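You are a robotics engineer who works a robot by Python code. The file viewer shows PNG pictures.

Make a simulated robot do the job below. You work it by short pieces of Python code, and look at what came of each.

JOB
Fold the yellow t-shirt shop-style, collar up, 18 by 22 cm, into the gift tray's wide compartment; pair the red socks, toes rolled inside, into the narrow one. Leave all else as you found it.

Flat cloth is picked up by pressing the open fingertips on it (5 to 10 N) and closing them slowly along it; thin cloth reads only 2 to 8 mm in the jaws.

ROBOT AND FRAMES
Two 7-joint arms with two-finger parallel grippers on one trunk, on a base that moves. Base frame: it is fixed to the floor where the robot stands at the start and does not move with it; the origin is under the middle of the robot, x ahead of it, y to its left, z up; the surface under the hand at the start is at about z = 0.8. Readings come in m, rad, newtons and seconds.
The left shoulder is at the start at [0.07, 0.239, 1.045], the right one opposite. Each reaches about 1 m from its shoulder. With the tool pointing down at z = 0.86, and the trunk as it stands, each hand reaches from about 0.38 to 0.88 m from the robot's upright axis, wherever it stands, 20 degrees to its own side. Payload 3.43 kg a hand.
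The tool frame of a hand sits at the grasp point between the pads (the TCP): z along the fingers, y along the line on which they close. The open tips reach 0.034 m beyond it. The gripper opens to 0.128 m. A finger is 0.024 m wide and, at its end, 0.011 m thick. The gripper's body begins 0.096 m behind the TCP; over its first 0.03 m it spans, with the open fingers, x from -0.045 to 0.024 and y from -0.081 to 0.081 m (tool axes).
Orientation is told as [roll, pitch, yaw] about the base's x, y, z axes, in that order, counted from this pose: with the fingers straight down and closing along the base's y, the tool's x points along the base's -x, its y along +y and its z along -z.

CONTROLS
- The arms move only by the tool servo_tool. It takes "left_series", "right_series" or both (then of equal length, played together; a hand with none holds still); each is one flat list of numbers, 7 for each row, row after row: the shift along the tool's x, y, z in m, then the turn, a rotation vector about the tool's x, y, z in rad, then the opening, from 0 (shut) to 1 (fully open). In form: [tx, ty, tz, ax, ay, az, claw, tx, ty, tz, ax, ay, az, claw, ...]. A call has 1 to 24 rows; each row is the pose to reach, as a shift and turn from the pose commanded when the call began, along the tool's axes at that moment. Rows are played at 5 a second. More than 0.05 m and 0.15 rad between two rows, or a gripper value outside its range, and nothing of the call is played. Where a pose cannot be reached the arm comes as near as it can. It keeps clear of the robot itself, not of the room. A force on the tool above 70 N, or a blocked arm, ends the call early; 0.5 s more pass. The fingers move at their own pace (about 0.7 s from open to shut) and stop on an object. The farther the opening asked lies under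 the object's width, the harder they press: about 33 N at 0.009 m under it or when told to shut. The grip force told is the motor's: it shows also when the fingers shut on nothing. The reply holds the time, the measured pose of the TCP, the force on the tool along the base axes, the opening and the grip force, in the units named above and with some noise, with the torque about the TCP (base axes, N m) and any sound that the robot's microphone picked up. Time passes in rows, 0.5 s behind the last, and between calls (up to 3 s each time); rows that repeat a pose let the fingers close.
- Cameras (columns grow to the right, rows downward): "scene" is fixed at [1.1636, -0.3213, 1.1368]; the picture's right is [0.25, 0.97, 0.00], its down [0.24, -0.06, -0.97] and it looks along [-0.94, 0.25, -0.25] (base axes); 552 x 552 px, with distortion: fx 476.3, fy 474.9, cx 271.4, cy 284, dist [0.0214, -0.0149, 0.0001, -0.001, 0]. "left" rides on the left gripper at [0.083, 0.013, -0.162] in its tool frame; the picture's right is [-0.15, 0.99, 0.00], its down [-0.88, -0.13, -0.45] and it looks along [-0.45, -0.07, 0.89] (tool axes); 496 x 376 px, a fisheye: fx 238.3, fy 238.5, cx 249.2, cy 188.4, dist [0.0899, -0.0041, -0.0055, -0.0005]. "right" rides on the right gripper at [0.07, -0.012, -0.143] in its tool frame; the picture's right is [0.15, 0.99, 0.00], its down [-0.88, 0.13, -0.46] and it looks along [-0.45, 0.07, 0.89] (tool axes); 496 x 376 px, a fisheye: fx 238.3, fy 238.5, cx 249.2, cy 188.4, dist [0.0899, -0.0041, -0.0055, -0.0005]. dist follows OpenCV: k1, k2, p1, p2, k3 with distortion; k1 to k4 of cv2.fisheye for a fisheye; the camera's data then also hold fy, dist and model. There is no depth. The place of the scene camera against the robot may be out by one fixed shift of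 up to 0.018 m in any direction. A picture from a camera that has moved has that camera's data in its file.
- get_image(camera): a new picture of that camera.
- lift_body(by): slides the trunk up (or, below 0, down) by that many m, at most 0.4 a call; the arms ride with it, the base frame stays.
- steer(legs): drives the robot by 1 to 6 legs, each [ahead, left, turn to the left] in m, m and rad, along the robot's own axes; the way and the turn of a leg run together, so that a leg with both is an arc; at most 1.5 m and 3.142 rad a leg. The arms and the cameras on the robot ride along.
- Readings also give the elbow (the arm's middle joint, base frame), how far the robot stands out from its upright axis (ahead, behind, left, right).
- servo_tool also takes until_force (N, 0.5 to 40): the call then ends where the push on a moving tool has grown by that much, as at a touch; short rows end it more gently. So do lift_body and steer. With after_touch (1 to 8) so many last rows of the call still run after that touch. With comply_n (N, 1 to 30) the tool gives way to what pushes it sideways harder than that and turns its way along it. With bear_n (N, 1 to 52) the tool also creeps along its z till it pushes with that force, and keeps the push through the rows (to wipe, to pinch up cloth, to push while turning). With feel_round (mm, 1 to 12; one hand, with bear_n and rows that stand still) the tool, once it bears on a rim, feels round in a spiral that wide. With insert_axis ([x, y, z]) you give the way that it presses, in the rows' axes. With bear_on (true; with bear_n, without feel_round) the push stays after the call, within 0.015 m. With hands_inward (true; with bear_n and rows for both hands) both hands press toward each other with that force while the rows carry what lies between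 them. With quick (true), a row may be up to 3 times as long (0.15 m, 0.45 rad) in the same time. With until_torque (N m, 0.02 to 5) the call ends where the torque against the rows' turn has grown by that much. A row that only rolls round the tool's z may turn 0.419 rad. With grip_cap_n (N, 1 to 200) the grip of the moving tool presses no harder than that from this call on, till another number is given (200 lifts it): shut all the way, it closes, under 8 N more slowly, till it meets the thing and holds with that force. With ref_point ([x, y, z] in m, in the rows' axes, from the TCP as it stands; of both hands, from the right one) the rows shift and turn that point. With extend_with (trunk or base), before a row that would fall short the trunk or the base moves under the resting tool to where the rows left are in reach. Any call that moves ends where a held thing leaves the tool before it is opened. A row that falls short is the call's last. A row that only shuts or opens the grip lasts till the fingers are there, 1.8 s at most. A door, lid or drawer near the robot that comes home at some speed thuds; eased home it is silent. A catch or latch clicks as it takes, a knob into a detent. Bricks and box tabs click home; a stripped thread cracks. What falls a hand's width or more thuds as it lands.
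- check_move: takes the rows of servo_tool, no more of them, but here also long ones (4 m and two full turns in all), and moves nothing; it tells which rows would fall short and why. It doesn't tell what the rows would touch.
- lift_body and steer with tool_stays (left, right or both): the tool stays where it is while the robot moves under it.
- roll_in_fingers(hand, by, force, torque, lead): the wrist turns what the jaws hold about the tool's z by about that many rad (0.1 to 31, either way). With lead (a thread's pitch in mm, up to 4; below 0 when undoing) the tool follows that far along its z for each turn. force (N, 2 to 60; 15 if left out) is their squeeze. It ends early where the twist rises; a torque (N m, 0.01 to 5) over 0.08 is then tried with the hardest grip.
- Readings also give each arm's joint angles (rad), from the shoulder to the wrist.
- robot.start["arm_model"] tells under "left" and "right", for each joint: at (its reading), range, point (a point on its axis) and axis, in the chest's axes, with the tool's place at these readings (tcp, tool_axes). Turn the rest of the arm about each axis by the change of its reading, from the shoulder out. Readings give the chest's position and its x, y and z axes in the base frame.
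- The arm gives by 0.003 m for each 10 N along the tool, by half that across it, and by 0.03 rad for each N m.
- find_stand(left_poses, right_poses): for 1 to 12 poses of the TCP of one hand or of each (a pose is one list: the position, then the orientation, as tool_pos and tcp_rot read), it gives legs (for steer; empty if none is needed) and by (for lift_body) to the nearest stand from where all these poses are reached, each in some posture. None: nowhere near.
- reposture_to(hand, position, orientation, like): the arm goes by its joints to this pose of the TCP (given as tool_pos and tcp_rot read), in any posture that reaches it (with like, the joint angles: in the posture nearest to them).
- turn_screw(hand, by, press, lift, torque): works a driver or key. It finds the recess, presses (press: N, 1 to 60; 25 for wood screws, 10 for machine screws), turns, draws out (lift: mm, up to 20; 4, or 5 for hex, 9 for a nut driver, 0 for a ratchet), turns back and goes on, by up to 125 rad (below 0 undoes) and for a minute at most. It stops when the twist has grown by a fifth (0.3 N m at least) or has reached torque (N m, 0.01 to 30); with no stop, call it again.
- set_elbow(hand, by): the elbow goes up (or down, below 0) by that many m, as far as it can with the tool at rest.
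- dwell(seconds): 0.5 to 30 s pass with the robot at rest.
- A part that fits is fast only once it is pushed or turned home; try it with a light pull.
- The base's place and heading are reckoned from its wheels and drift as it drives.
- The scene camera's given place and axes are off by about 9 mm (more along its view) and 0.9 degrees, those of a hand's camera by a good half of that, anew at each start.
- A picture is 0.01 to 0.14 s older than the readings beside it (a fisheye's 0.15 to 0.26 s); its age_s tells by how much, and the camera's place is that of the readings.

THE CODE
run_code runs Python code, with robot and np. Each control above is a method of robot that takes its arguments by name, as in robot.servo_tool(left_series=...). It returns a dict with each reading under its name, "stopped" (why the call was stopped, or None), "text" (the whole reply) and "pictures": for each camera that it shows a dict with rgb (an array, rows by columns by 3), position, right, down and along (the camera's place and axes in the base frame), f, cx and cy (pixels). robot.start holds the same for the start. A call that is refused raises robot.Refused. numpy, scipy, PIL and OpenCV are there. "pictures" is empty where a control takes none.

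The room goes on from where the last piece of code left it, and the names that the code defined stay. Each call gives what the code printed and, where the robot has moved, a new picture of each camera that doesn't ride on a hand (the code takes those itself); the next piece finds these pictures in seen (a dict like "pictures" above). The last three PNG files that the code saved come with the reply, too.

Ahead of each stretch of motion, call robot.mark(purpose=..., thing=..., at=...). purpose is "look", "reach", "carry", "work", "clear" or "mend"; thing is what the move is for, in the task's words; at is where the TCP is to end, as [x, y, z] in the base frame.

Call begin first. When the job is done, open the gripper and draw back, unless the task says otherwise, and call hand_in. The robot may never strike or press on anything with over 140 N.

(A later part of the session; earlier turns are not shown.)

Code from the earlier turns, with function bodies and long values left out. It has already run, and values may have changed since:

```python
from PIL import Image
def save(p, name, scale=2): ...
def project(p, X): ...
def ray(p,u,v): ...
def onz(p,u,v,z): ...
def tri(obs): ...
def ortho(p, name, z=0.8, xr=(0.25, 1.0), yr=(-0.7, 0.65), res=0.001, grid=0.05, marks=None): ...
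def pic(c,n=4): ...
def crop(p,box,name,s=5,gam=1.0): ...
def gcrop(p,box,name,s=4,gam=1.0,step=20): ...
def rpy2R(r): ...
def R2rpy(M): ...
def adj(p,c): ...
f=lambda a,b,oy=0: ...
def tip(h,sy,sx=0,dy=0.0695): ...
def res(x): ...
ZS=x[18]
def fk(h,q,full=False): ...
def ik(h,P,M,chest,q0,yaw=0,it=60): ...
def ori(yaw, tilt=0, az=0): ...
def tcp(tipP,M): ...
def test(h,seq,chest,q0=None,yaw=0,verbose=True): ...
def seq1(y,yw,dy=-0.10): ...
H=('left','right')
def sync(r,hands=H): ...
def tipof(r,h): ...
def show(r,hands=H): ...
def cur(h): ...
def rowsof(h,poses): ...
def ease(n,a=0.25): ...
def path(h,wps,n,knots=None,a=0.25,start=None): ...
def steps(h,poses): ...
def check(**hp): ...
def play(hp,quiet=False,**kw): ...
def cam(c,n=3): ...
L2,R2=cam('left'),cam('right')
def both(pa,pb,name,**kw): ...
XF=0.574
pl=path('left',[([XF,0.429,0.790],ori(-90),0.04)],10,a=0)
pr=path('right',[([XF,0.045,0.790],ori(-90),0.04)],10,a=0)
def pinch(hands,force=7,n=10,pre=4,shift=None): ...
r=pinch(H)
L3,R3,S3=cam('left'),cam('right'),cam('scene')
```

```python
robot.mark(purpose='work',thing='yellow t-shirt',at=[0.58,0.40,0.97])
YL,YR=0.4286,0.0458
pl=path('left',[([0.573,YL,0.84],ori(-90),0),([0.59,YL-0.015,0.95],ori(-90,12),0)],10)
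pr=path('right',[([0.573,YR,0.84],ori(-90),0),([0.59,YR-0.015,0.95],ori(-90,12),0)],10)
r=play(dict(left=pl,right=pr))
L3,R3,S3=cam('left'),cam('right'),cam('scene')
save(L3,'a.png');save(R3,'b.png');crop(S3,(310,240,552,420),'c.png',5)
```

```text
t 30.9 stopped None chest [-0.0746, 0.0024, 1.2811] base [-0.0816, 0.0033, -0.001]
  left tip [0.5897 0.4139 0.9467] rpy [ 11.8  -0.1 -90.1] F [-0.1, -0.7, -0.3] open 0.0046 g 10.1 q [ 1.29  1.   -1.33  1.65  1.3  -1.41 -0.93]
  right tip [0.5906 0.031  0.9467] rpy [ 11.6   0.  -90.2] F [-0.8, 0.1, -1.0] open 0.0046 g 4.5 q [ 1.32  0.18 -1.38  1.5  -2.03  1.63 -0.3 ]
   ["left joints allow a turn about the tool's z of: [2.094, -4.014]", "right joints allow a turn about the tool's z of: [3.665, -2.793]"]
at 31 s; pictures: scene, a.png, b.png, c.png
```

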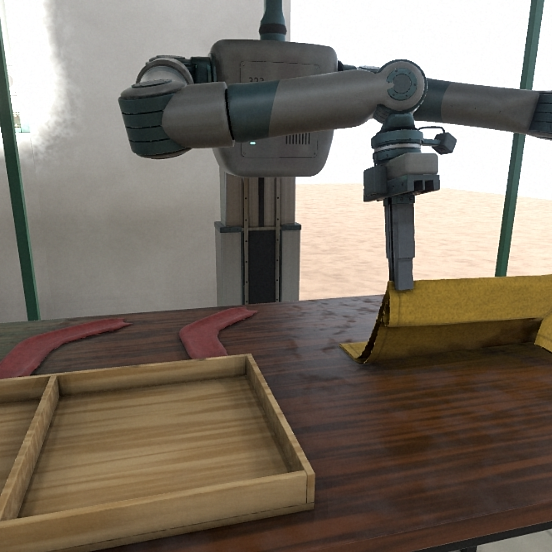

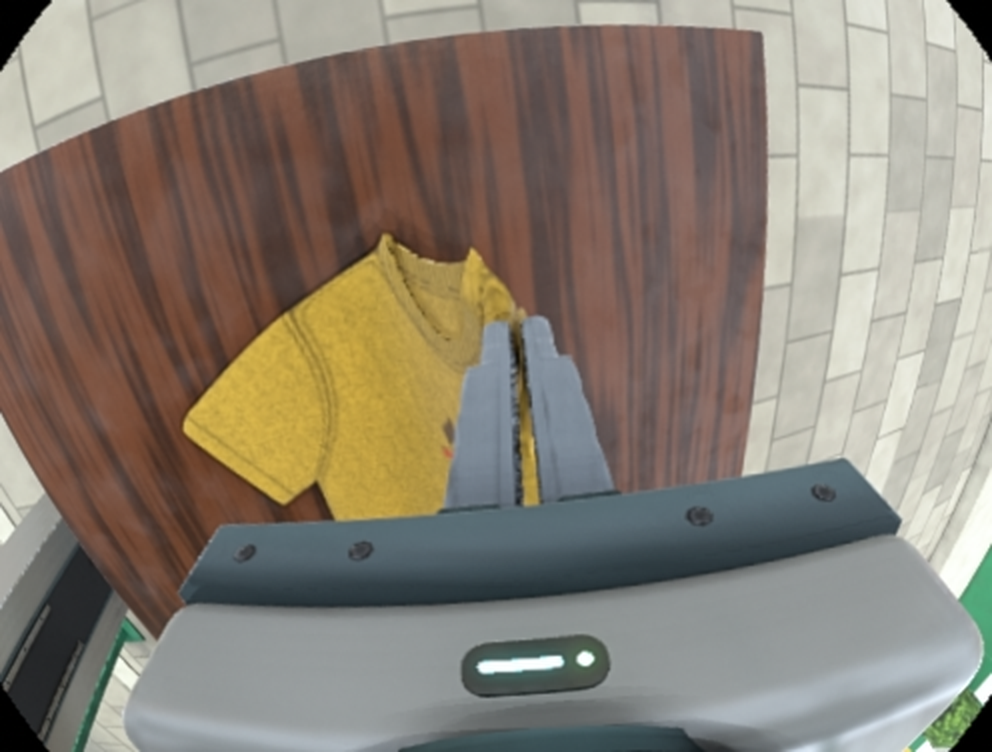

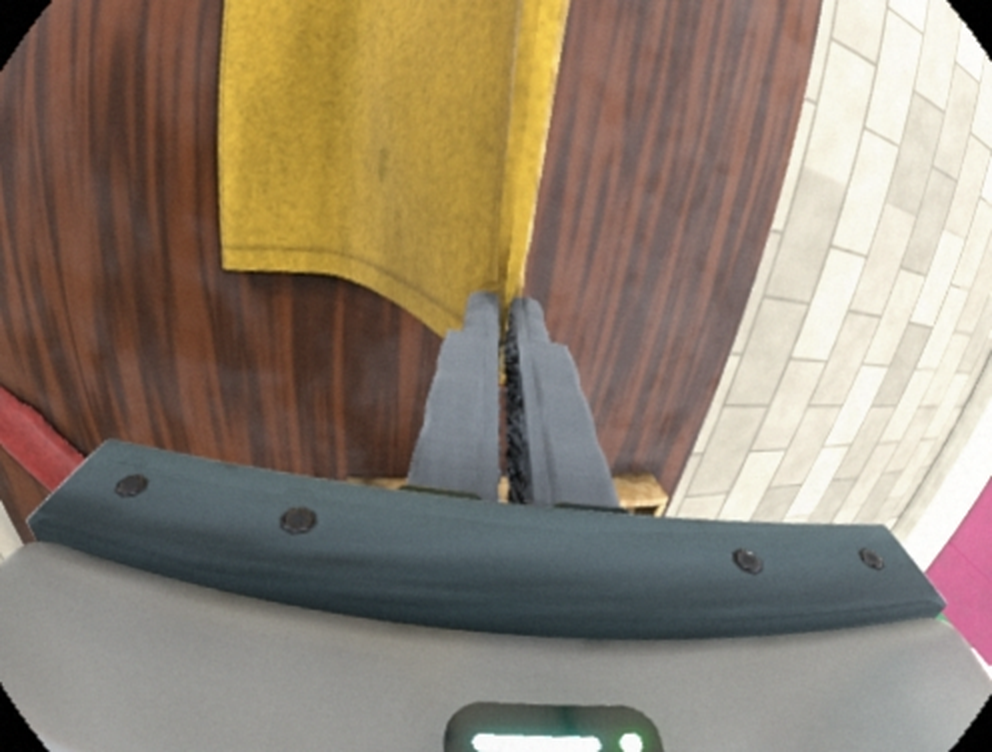

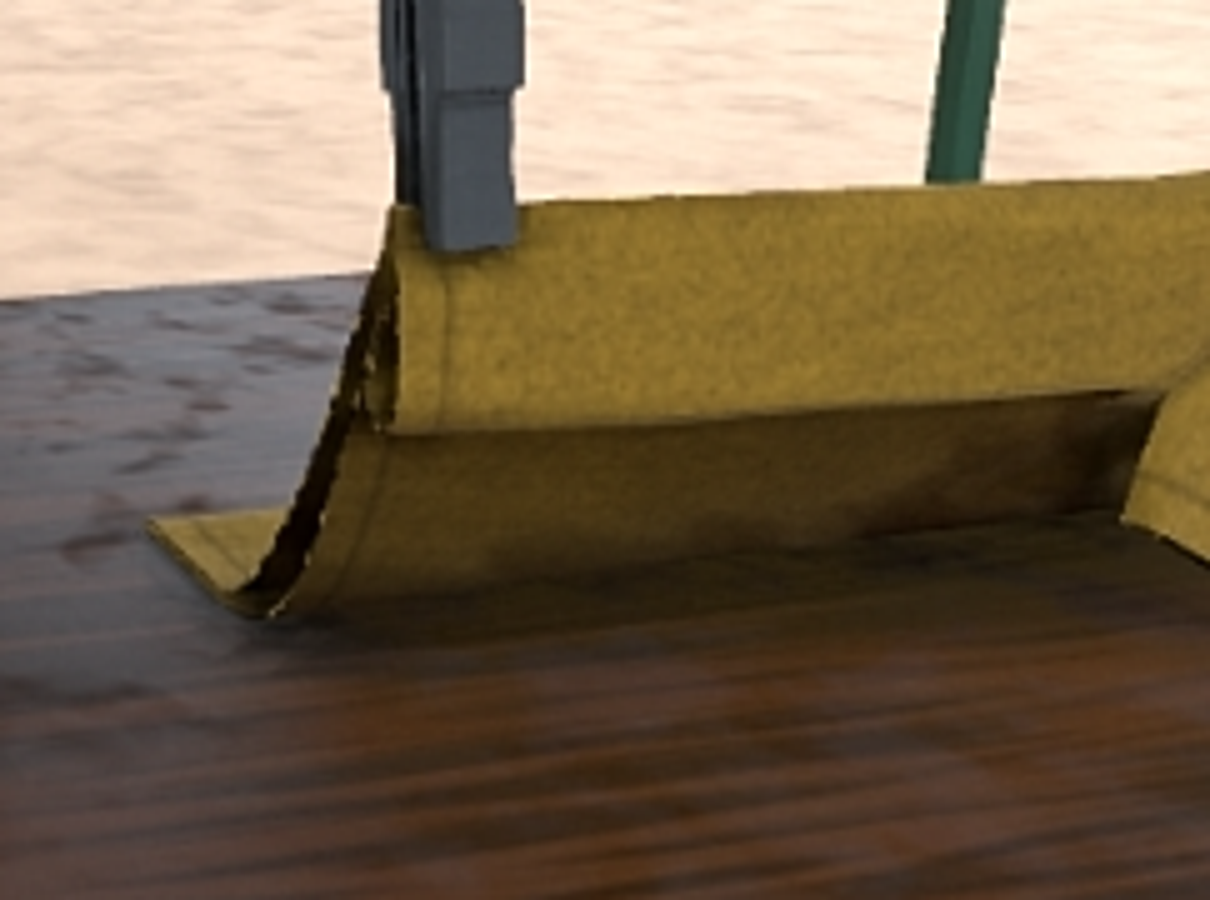

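```python
S3=cam('scene',12)
crop(S3,(335,270,435,375),'c.png',10,0.55)
R3=cam('right',8); crop(R3,(190,110,310,240),'b.png',8,0.8)
for uv in [(310+392/5,240+205/5),(310+388/5,240+433/5),(310+365/5,240+350/5)]:
    d=ray(S3,*uv); t=(0.012-S3['position'][1])/d[1]; print(S3['position']+t*d)
```

```text
[0.5888 0.012  0.9602]
[0.5956 0.012  0.8949]
[0.5792 0.012  0.9144]
at 31 s; pictures: c.png, b.png
```

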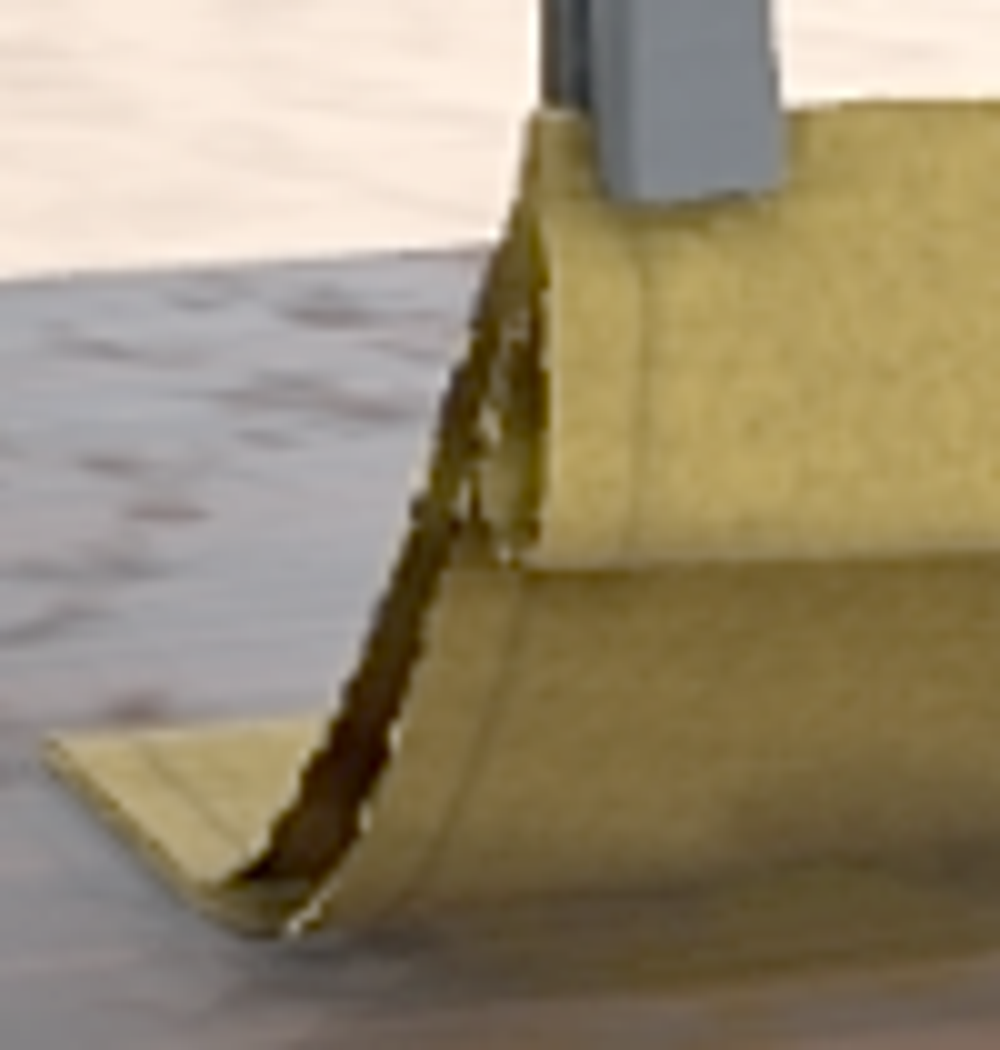

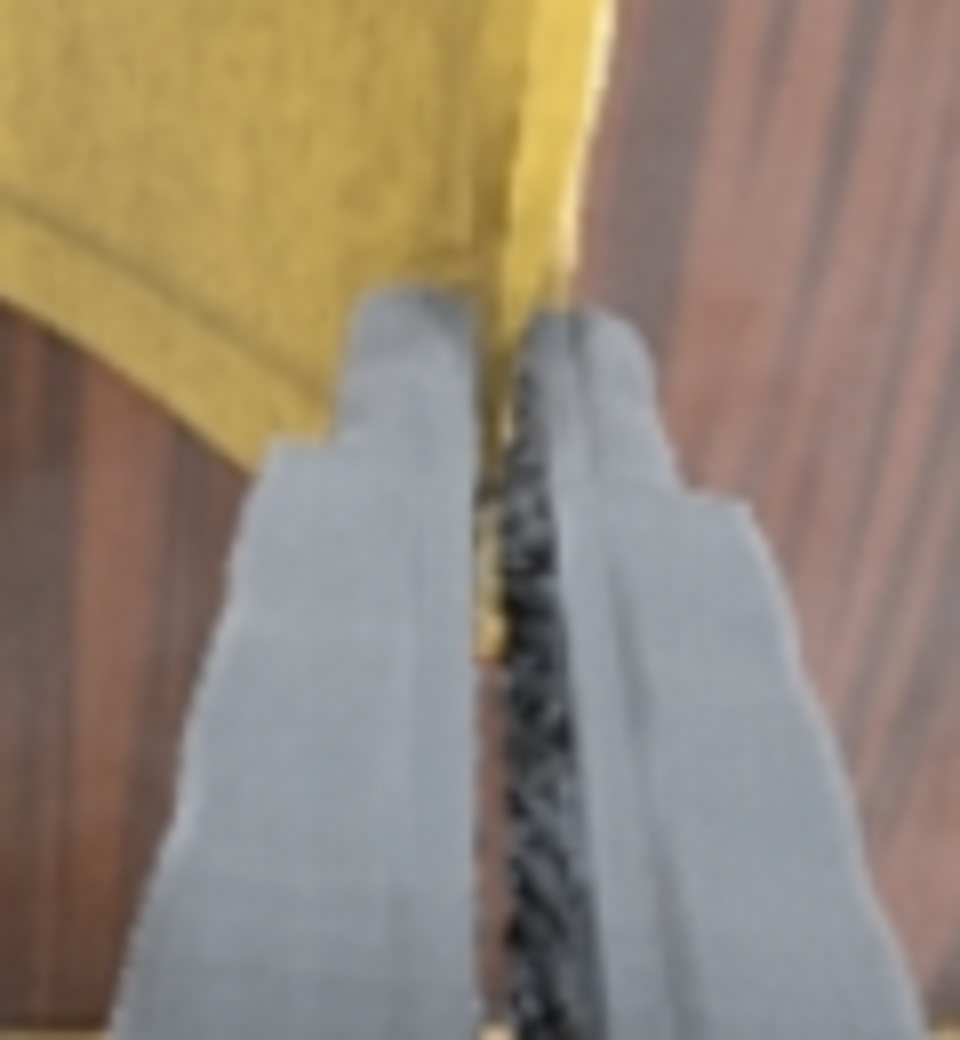

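```python
robot.mark(purpose='work',thing='yellow t-shirt',at=[0.77,0.33,1.19])
DY=-0.10
pl=path('left',[([0.68,YL+DY*0.6,1.07],ori(-90,18),0),([0.785,YL+DY,1.165],ori(-90,25),0)],16)
pr=path('right',[([0.68,YR+DY*0.6,1.07],ori(-90,18),0),([0.785,YR+DY,1.165],ori(-90,25),0)],16)
check(left=pl,right=pr)
r=play(dict(left=pl,right=pr))
L3,R3,S3=cam('left'),cam('right'),cam('scene')
save(L3,'a.png');save(R3,'b.png');crop(S3,(330,90,552,500),'c.png',3,0.6)
```

```text
left steps (0.0229, 0.019)
right steps (0.0229, 0.019)
every row is in reach
t 35.5 stopped None chest [-0.0734, 0.0015, 1.2824] base [-0.0816, 0.0033, -0.001]
  left tip [0.7857 0.328  1.1609] rpy [ 25.    0.  -90.1] F [-0.7, -1.1, -0.4] open 0.0044 g 9.3 q [ 1.62  0.58 -1.27  1.08  1.25 -1.49 -1.11]
  right tip [ 0.7857 -0.0559  1.161 ] rpy [ 24.9  -0.3 -89.9] F [-1.9, 0.1, -0.9] open 0.0044 g 3.5 q [ 1.64  0.14 -1.28  0.96 -2.01  1.54 -0.8 ]
   ["left joints allow a turn about the tool's z of: [1.92, -5.061]", "right joints allow a turn about the tool's z of: [4.014, -2.094]"]
at 36 s; pictures: scene, a.png, b.png, c.png
```

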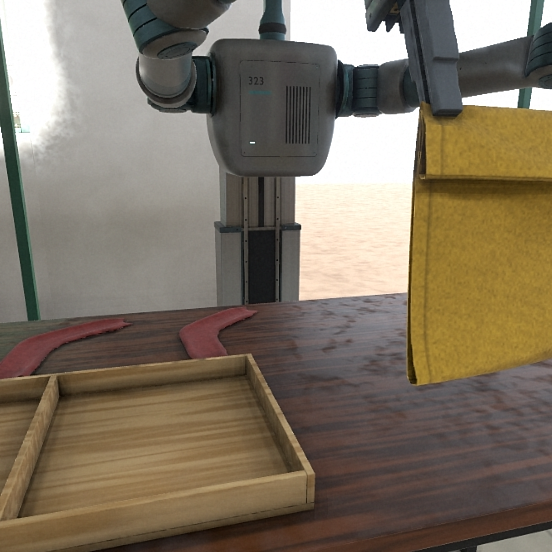

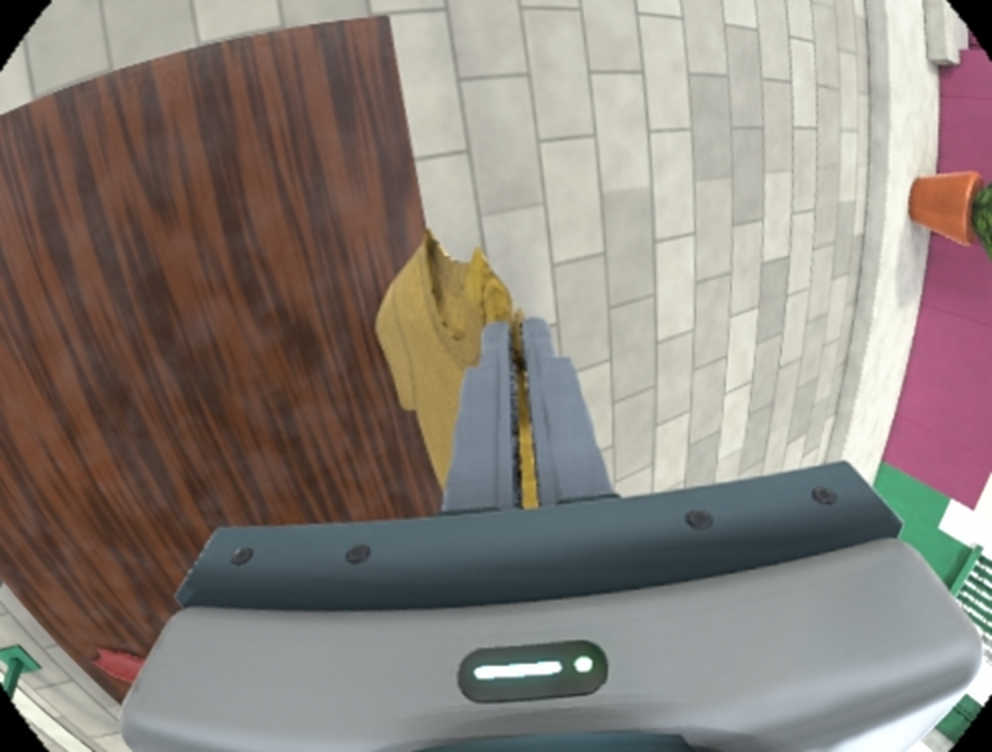

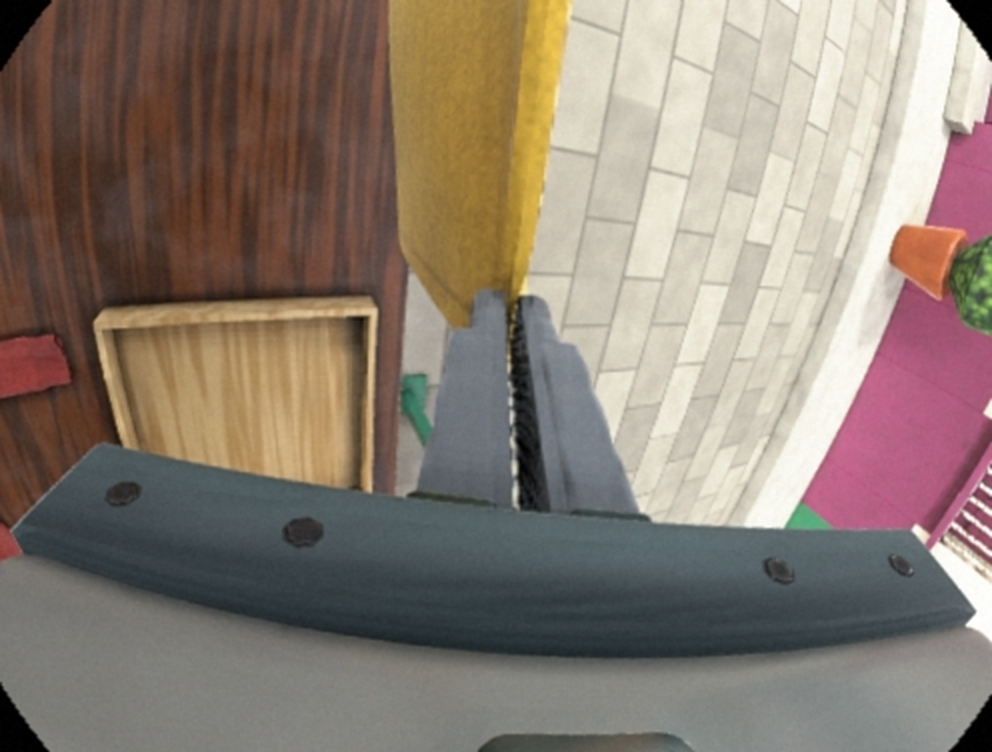

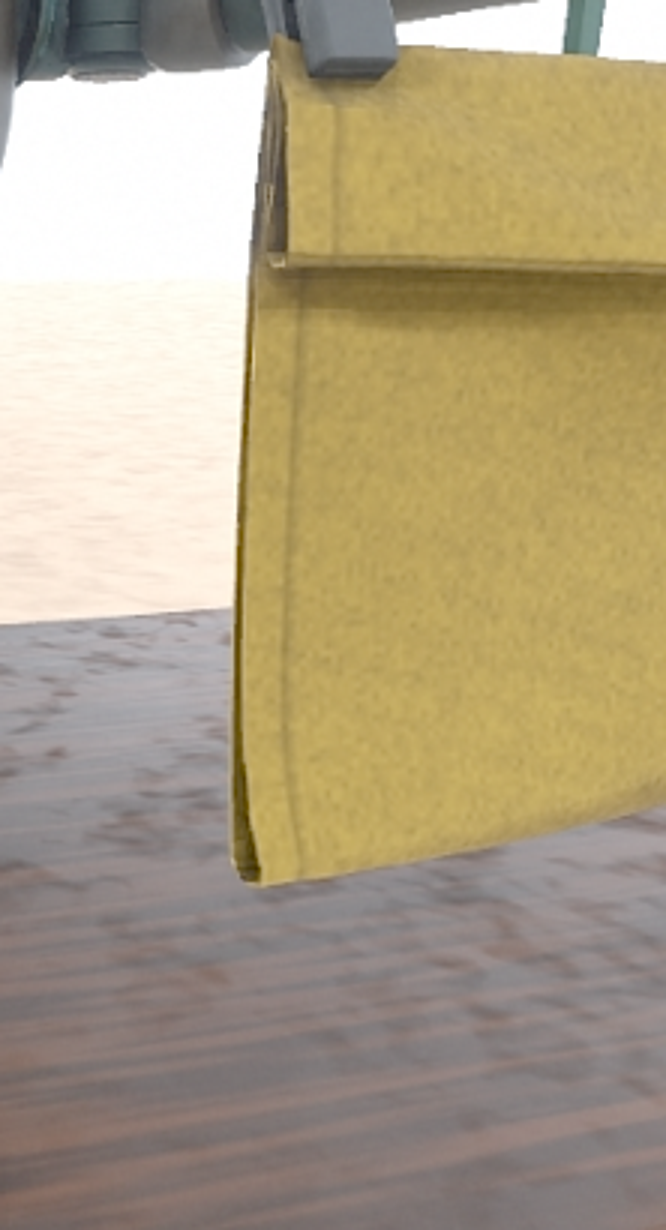

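```python
def onax(p,u,v,ax,val):
    d=ray(p,u,v); t=(val-p['position'][ax])/d[ax]; return p['position']+t*d
for uv in [(330+272/3,90+37/3),(330+272/3,90+265/3),(330+248/3,90+882/3)]: print(onax(S3,*uv,1,-0.075))
print(tri([(S3,330+248/3,90+882/3),(R3,402/2,248/2)]))
print('sleeve tip',onax(L3,377/2,323/2,1,0.266),onax(L3,377/2,323/2,0,0.785),onz(L3,377/2,323/2,0.802))
print('sleeve in',onax(L3,400/2,407/2,1,0.175),onax(L3,400/2,407/2,0,0.785))
print('collar',onax(L3,428/2,229/2,1,0.379))
crop(L3,(160,90,300,270),'a.png',6)
```

```text
[ 0.7788 -0.075   1.1741]
[ 0.789  -0.075   1.1112]
[ 0.805  -0.075   0.9216]
(array([ 0.8101, -0.0803,  0.9252]), [array([-1.9, -0.3]), array([ 0.6, -0.8])])
sleeve tip [0.7675 0.266  0.8569] [0.785  0.2218 0.7129] [0.7742 0.2491 0.802 ]
sleeve in [0.7655 0.175  0.8794] [0.785  0.0926 0.7206]
collar [0.7806 0.379  1.0791]
at 36 s; pictures: a.png
```

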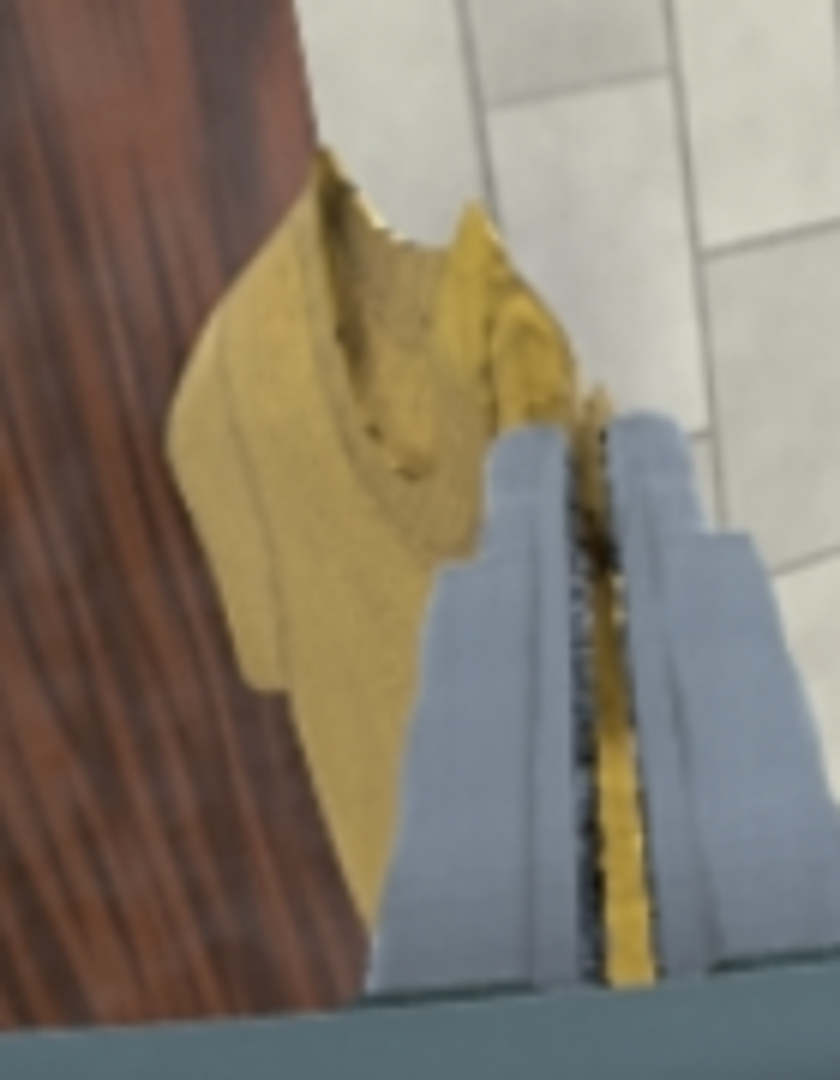

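```python
robot.mark(purpose='work',thing='yellow t-shirt',at=[0.375,0.33,0.843])
prof=[(0.775,1.140,25),(0.725,1.118,25),(0.60,1.005,27),(0.46,0.868,28),(0.392,0.814,28)]
pl=path('left',[([x,YL+DY,z],ori(-90,t),0) for x,z,t in prof],24,a=0.15)
pr=path('right',[([x,YR+DY-0.001,z],ori(-90,t),0) for x,z,t in prof],24,a=0.15)
check(left=pl,right=pr)
```

```text
left steps (0.0267, 0.005)
right steps (0.0267, 0.005)
every row is in reach
at 36 s; pictures: scene
```

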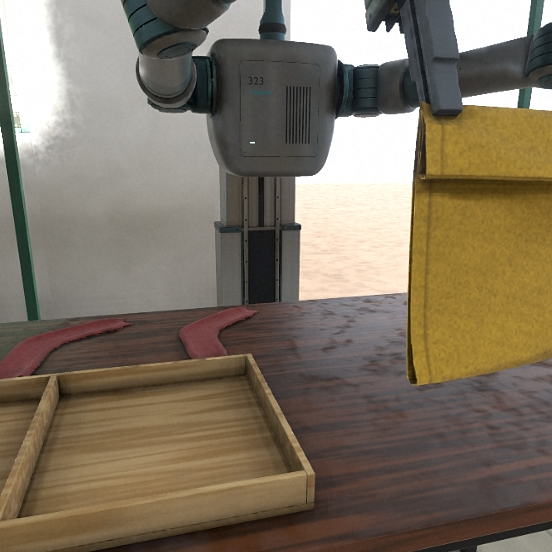

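```python
r=play(dict(left=pl,right=pr))
L3,R3,S3=cam('left'),cam('right'),cam('scene')
save(L3,'a.png');save(R3,'b.png');crop(S3,(250,260,552,460),'c.png',4,0.8)
```

```text
t 41.8 stopped None chest [-0.0765, 0.0017, 1.2801] base [-0.0816, 0.0033, -0.001]
  left tip [0.3913 0.3294 0.8101] rpy [ 27.9   0.  -89.9] F [0.3, -0.7, 0.6] open 0.0044 g 9.6 q [ 0.82  1.18 -1.5   2.34  0.41 -1.2  -0.18]
  right tip [ 0.3923 -0.0547  0.8105] rpy [ 27.7   0.1 -90. ] F [-1.3, 0.1, -0.3] open 0.0046 g 4.3 q [ 0.99  0.43 -1.7   2.24 -2.69  1.72  0.21]
   ["left joints allow a turn about the tool's z of: [3.316, -4.887]", "right joints allow a turn about the tool's z of: [3.142, -4.014]"]
at 42 s; pictures: scene, a.png, b.png, c.png
```

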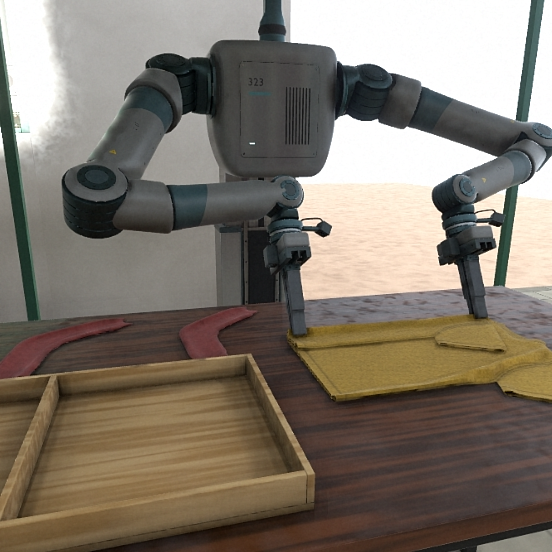

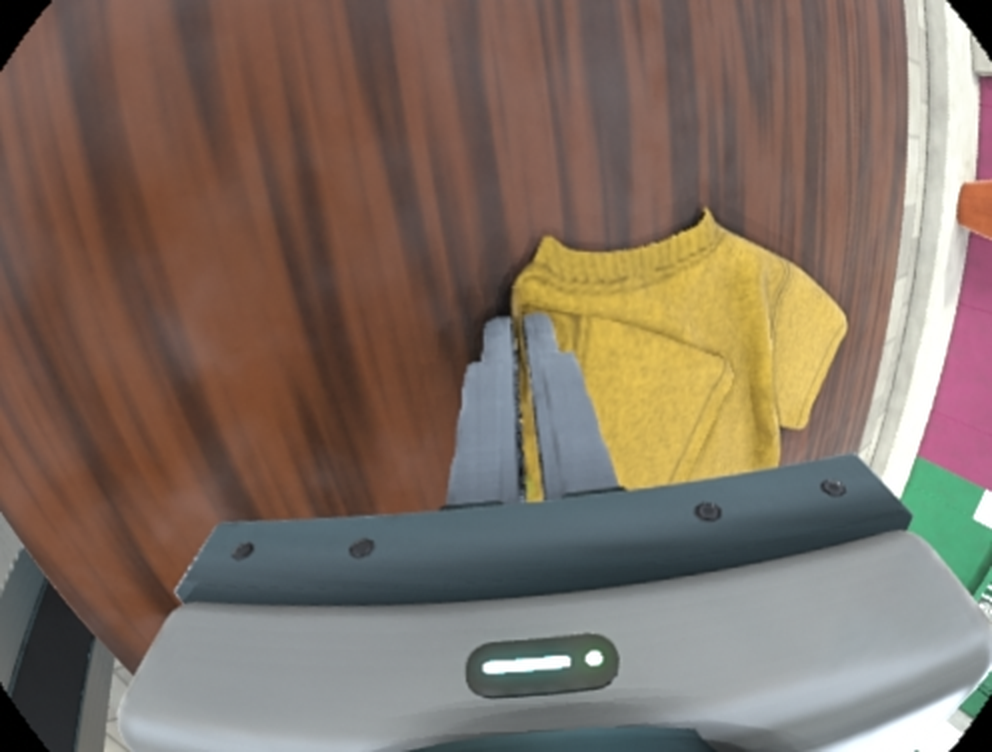

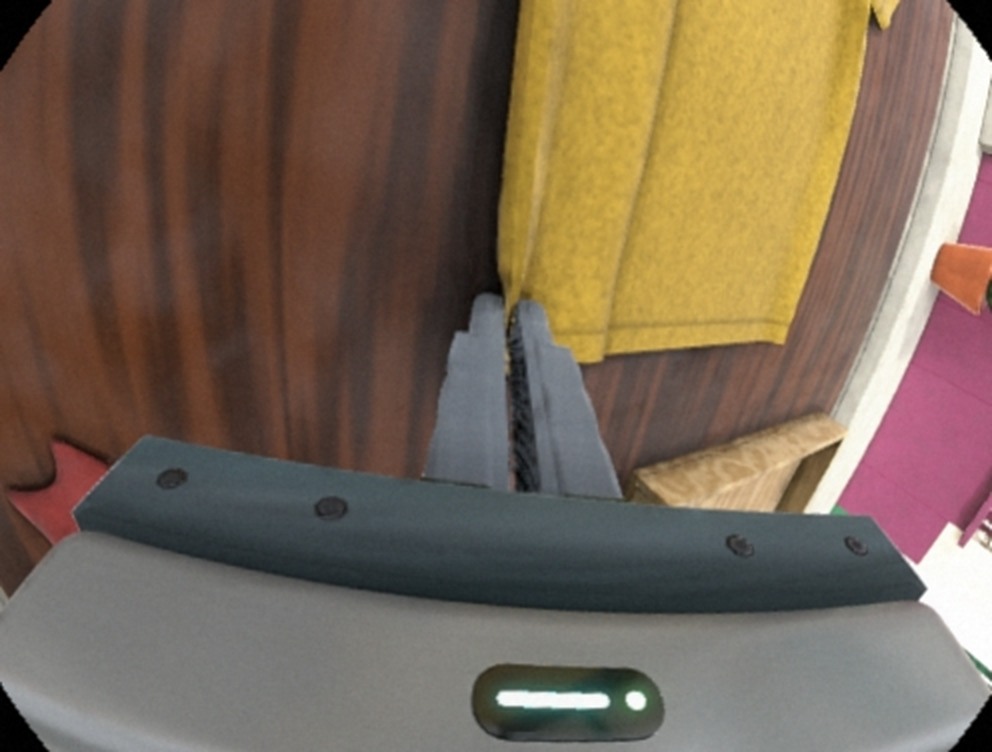

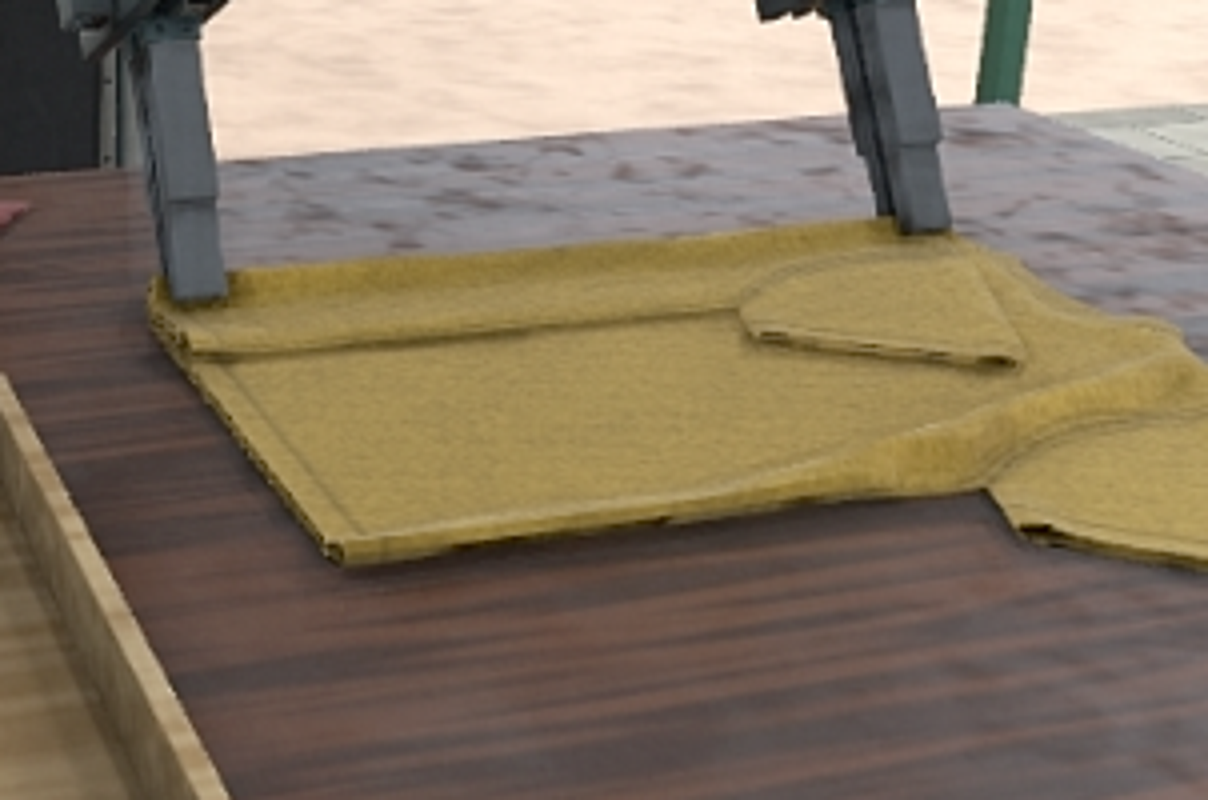

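```python
print('sleeve tip',onz(L3,846/2,322/2,0.804),'hem corner',onz(R3,785/2,343/2,0.804),'collar',onz(L3,545/2,236/2,0.804),onz(L3,706/2,207/2,0.804))
robot.mark(purpose='work',thing='yellow t-shirt',at=[0.35,0.33,0.843])
pl=path('left',[([0.362,YL+DY,0.813],ori(-90,24),0)],5)
pr=path('right',[([0.362,YR+DY-0.001,0.813],ori(-90,24),0)],5)
check(left=pl,right=pr)
r=play(dict(left=pl,right=pr))
L3,R3,S3=cam('left'),cam('right'),cam('scene')
save(L3,'a.png');crop(S3,(250,260,552,460),'c.png',4,0.8)
ortho(L3,'b.png',z=0.804,xr=(0.3,0.8),yr=(-0.15,0.45),res=0.0007)
```

```text
sleeve tip [0.7395 0.2464 0.804 ] hem corner [ 0.6555 -0.0789  0.804 ] collar [0.4166 0.3754 0.804 ] [0.5258 0.3734 0.804 ]
left steps (0.0068, 0.017)
right steps (0.0068, 0.017)
every row is in reach
t 43.4 stopped None chest [-0.0766, 0.0016, 1.2811] base [-0.0816, 0.0033, -0.001]
  left tip [0.3615 0.3296 0.8093] rpy [ 23.9   0.2 -90. ] F [0.7, -0.4, 0.5] open 0.0044 g 9.6 q [ 0.81  1.2  -1.51  2.39  0.47 -1.24 -0.19]
  right tip [ 0.3618 -0.0549  0.8095] rpy [ 23.9   0.  -90. ] F [-0.7, 0.4, -0.2] open 0.0046 g 4.1 q [ 1.02  0.42 -1.75  2.28 -2.62  1.73  0.29]
   ["left joints allow a turn about the tool's z of: [3.316, -5.061]", "right joints allow a turn about the tool's z of: [3.142, -4.014]"]
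at 43 s; pictures: scene, a.png, c.png, b.png
```

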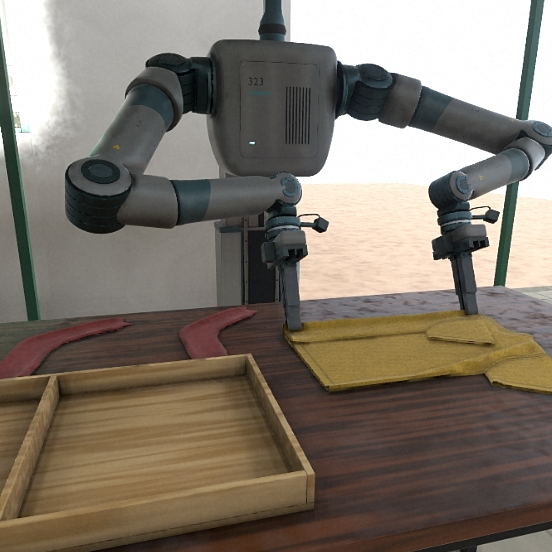

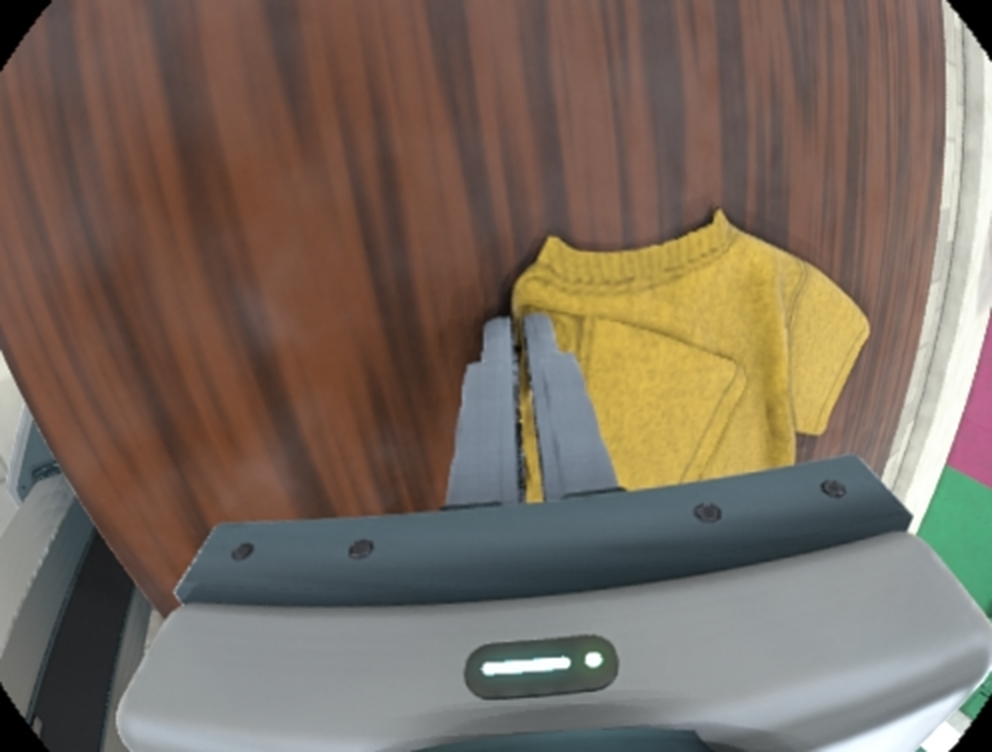

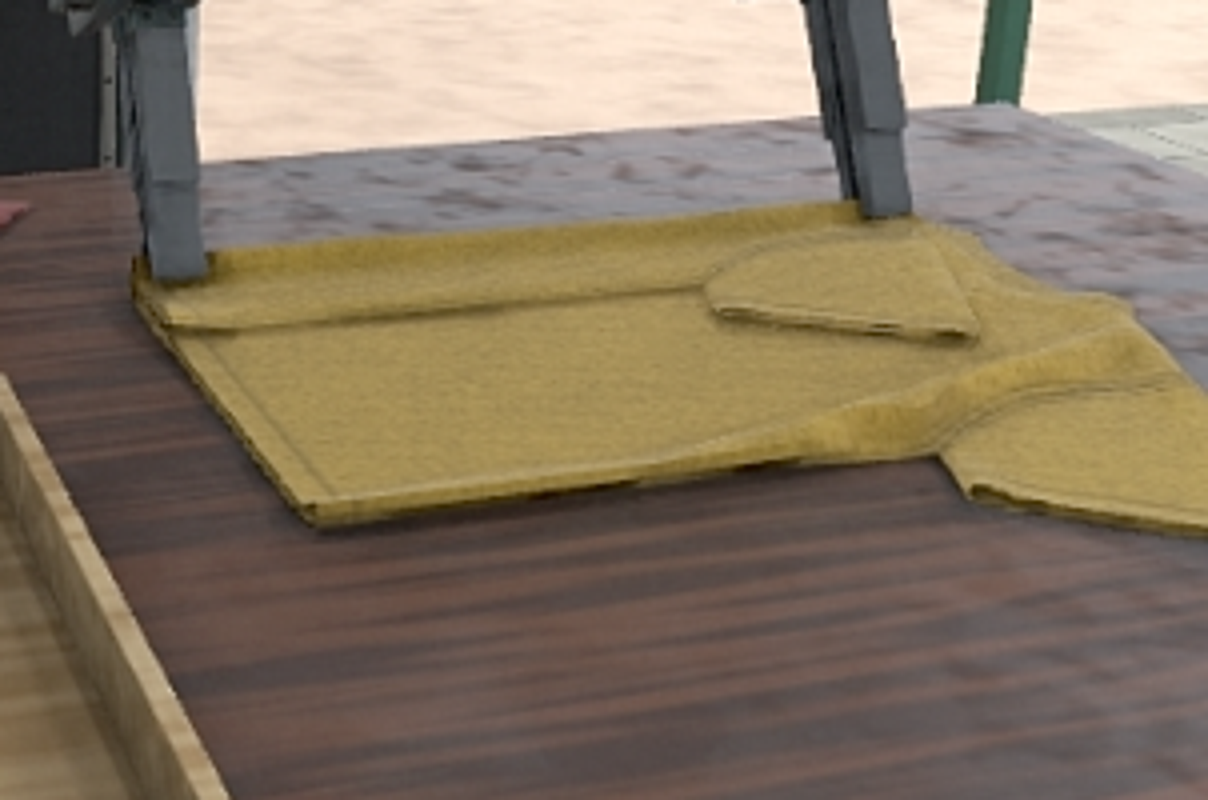

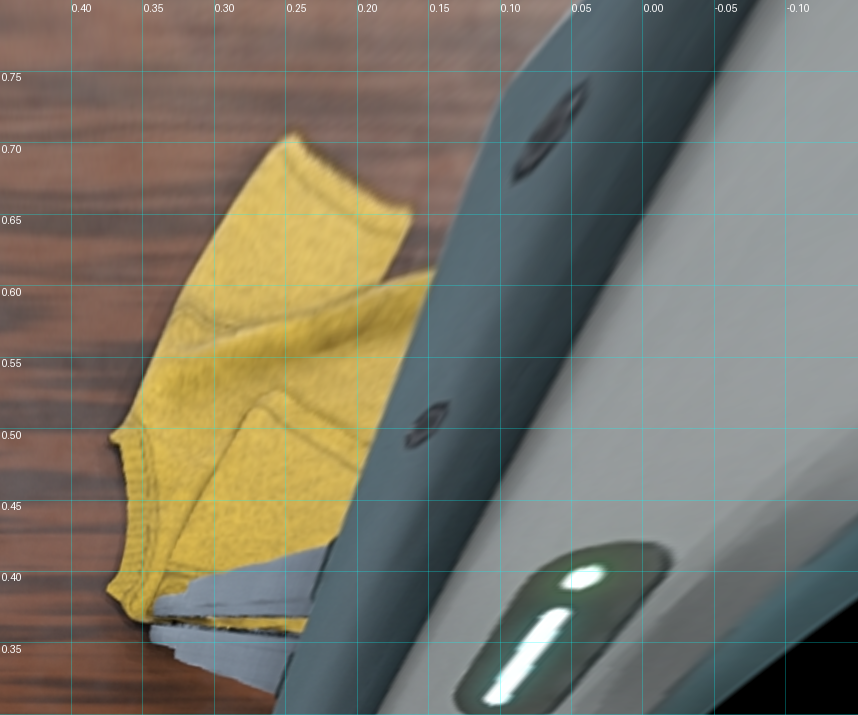

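```python
robot.mark(purpose='clear',thing='yellow t-shirt',at=[0.34,0.33,0.89])
hp={}
for h in H:
    T,M,o=cur(h)
    hp[h]=[(T+[0,0,0.002],M,0.014),(T+[0,0,0.005],M,0.026),(T+[-0.001,0,0.007],M,0.03),(T+[-0.006,0,0.018],M,0.03),(T+[-0.010,0,0.035],ori(-90,22),0.03),(T+[-0.005,0,0.055],ori(-90,19),0.03)]
hp['left']+=path('left',[([0.50,0.29,0.92],ori(-90,8),0.03),([0.675,0.24,0.875],ori(-90,0),0.03)],13,start=hp['left'][-1],a=0.2)
hp['right']+=path('right',[([0.47,-0.056,0.91],ori(-90,8),0.03),([0.604,-0.058,0.875],ori(-90,0),0.03)],13,start=hp['right'][-1],a=0.2)
check(**hp)
robot.mark(purpose='reach',thing='yellow t-shirt',at=[0.675,0.24,0.91])
r=play(hp)
L3,R3,S3=cam('left'),cam('right'),cam('scene')
save(L3,'a.png');crop(S3,(250,260,552,460),'c.png',4,0.8)
both(L3,R3,'b.png',z=0.805,xr=(0.3,0.8),yr=(-0.15,0.45),res=0.0007)
```

```text
left steps (0.0332, 0.052)
right steps (0.0254, 0.052)
every row is in reach
t 47.9 stopped None chest [-0.0739, 0.0009, 1.2814] base [-0.0817, 0.0033, -0.001]
  left tip [0.6743 0.2399 0.8704] rpy [ -0.1  -0.1 -90.3] F [-0.6, 0.2, -0.3] open 0.0295 g 0.1 q [ 1.29  0.46 -1.39  1.07  1.32 -1.5  -0.98]
  right tip [ 0.6037 -0.0594  0.8712] rpy [ -0.3   0.  -90.1] F [-0.3, -0.7, -0.4] open 0.0296 g 0.1 q [ 1.31  0.29 -1.49  1.3  -1.82  1.51 -0.55]
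   ["left joints allow a turn about the tool's z of: [1.92, -4.014]", "right joints allow a turn about the tool's z of: [3.665, -2.443]"]
at 48 s; pictures: scene, a.png, c.png, b.png
```

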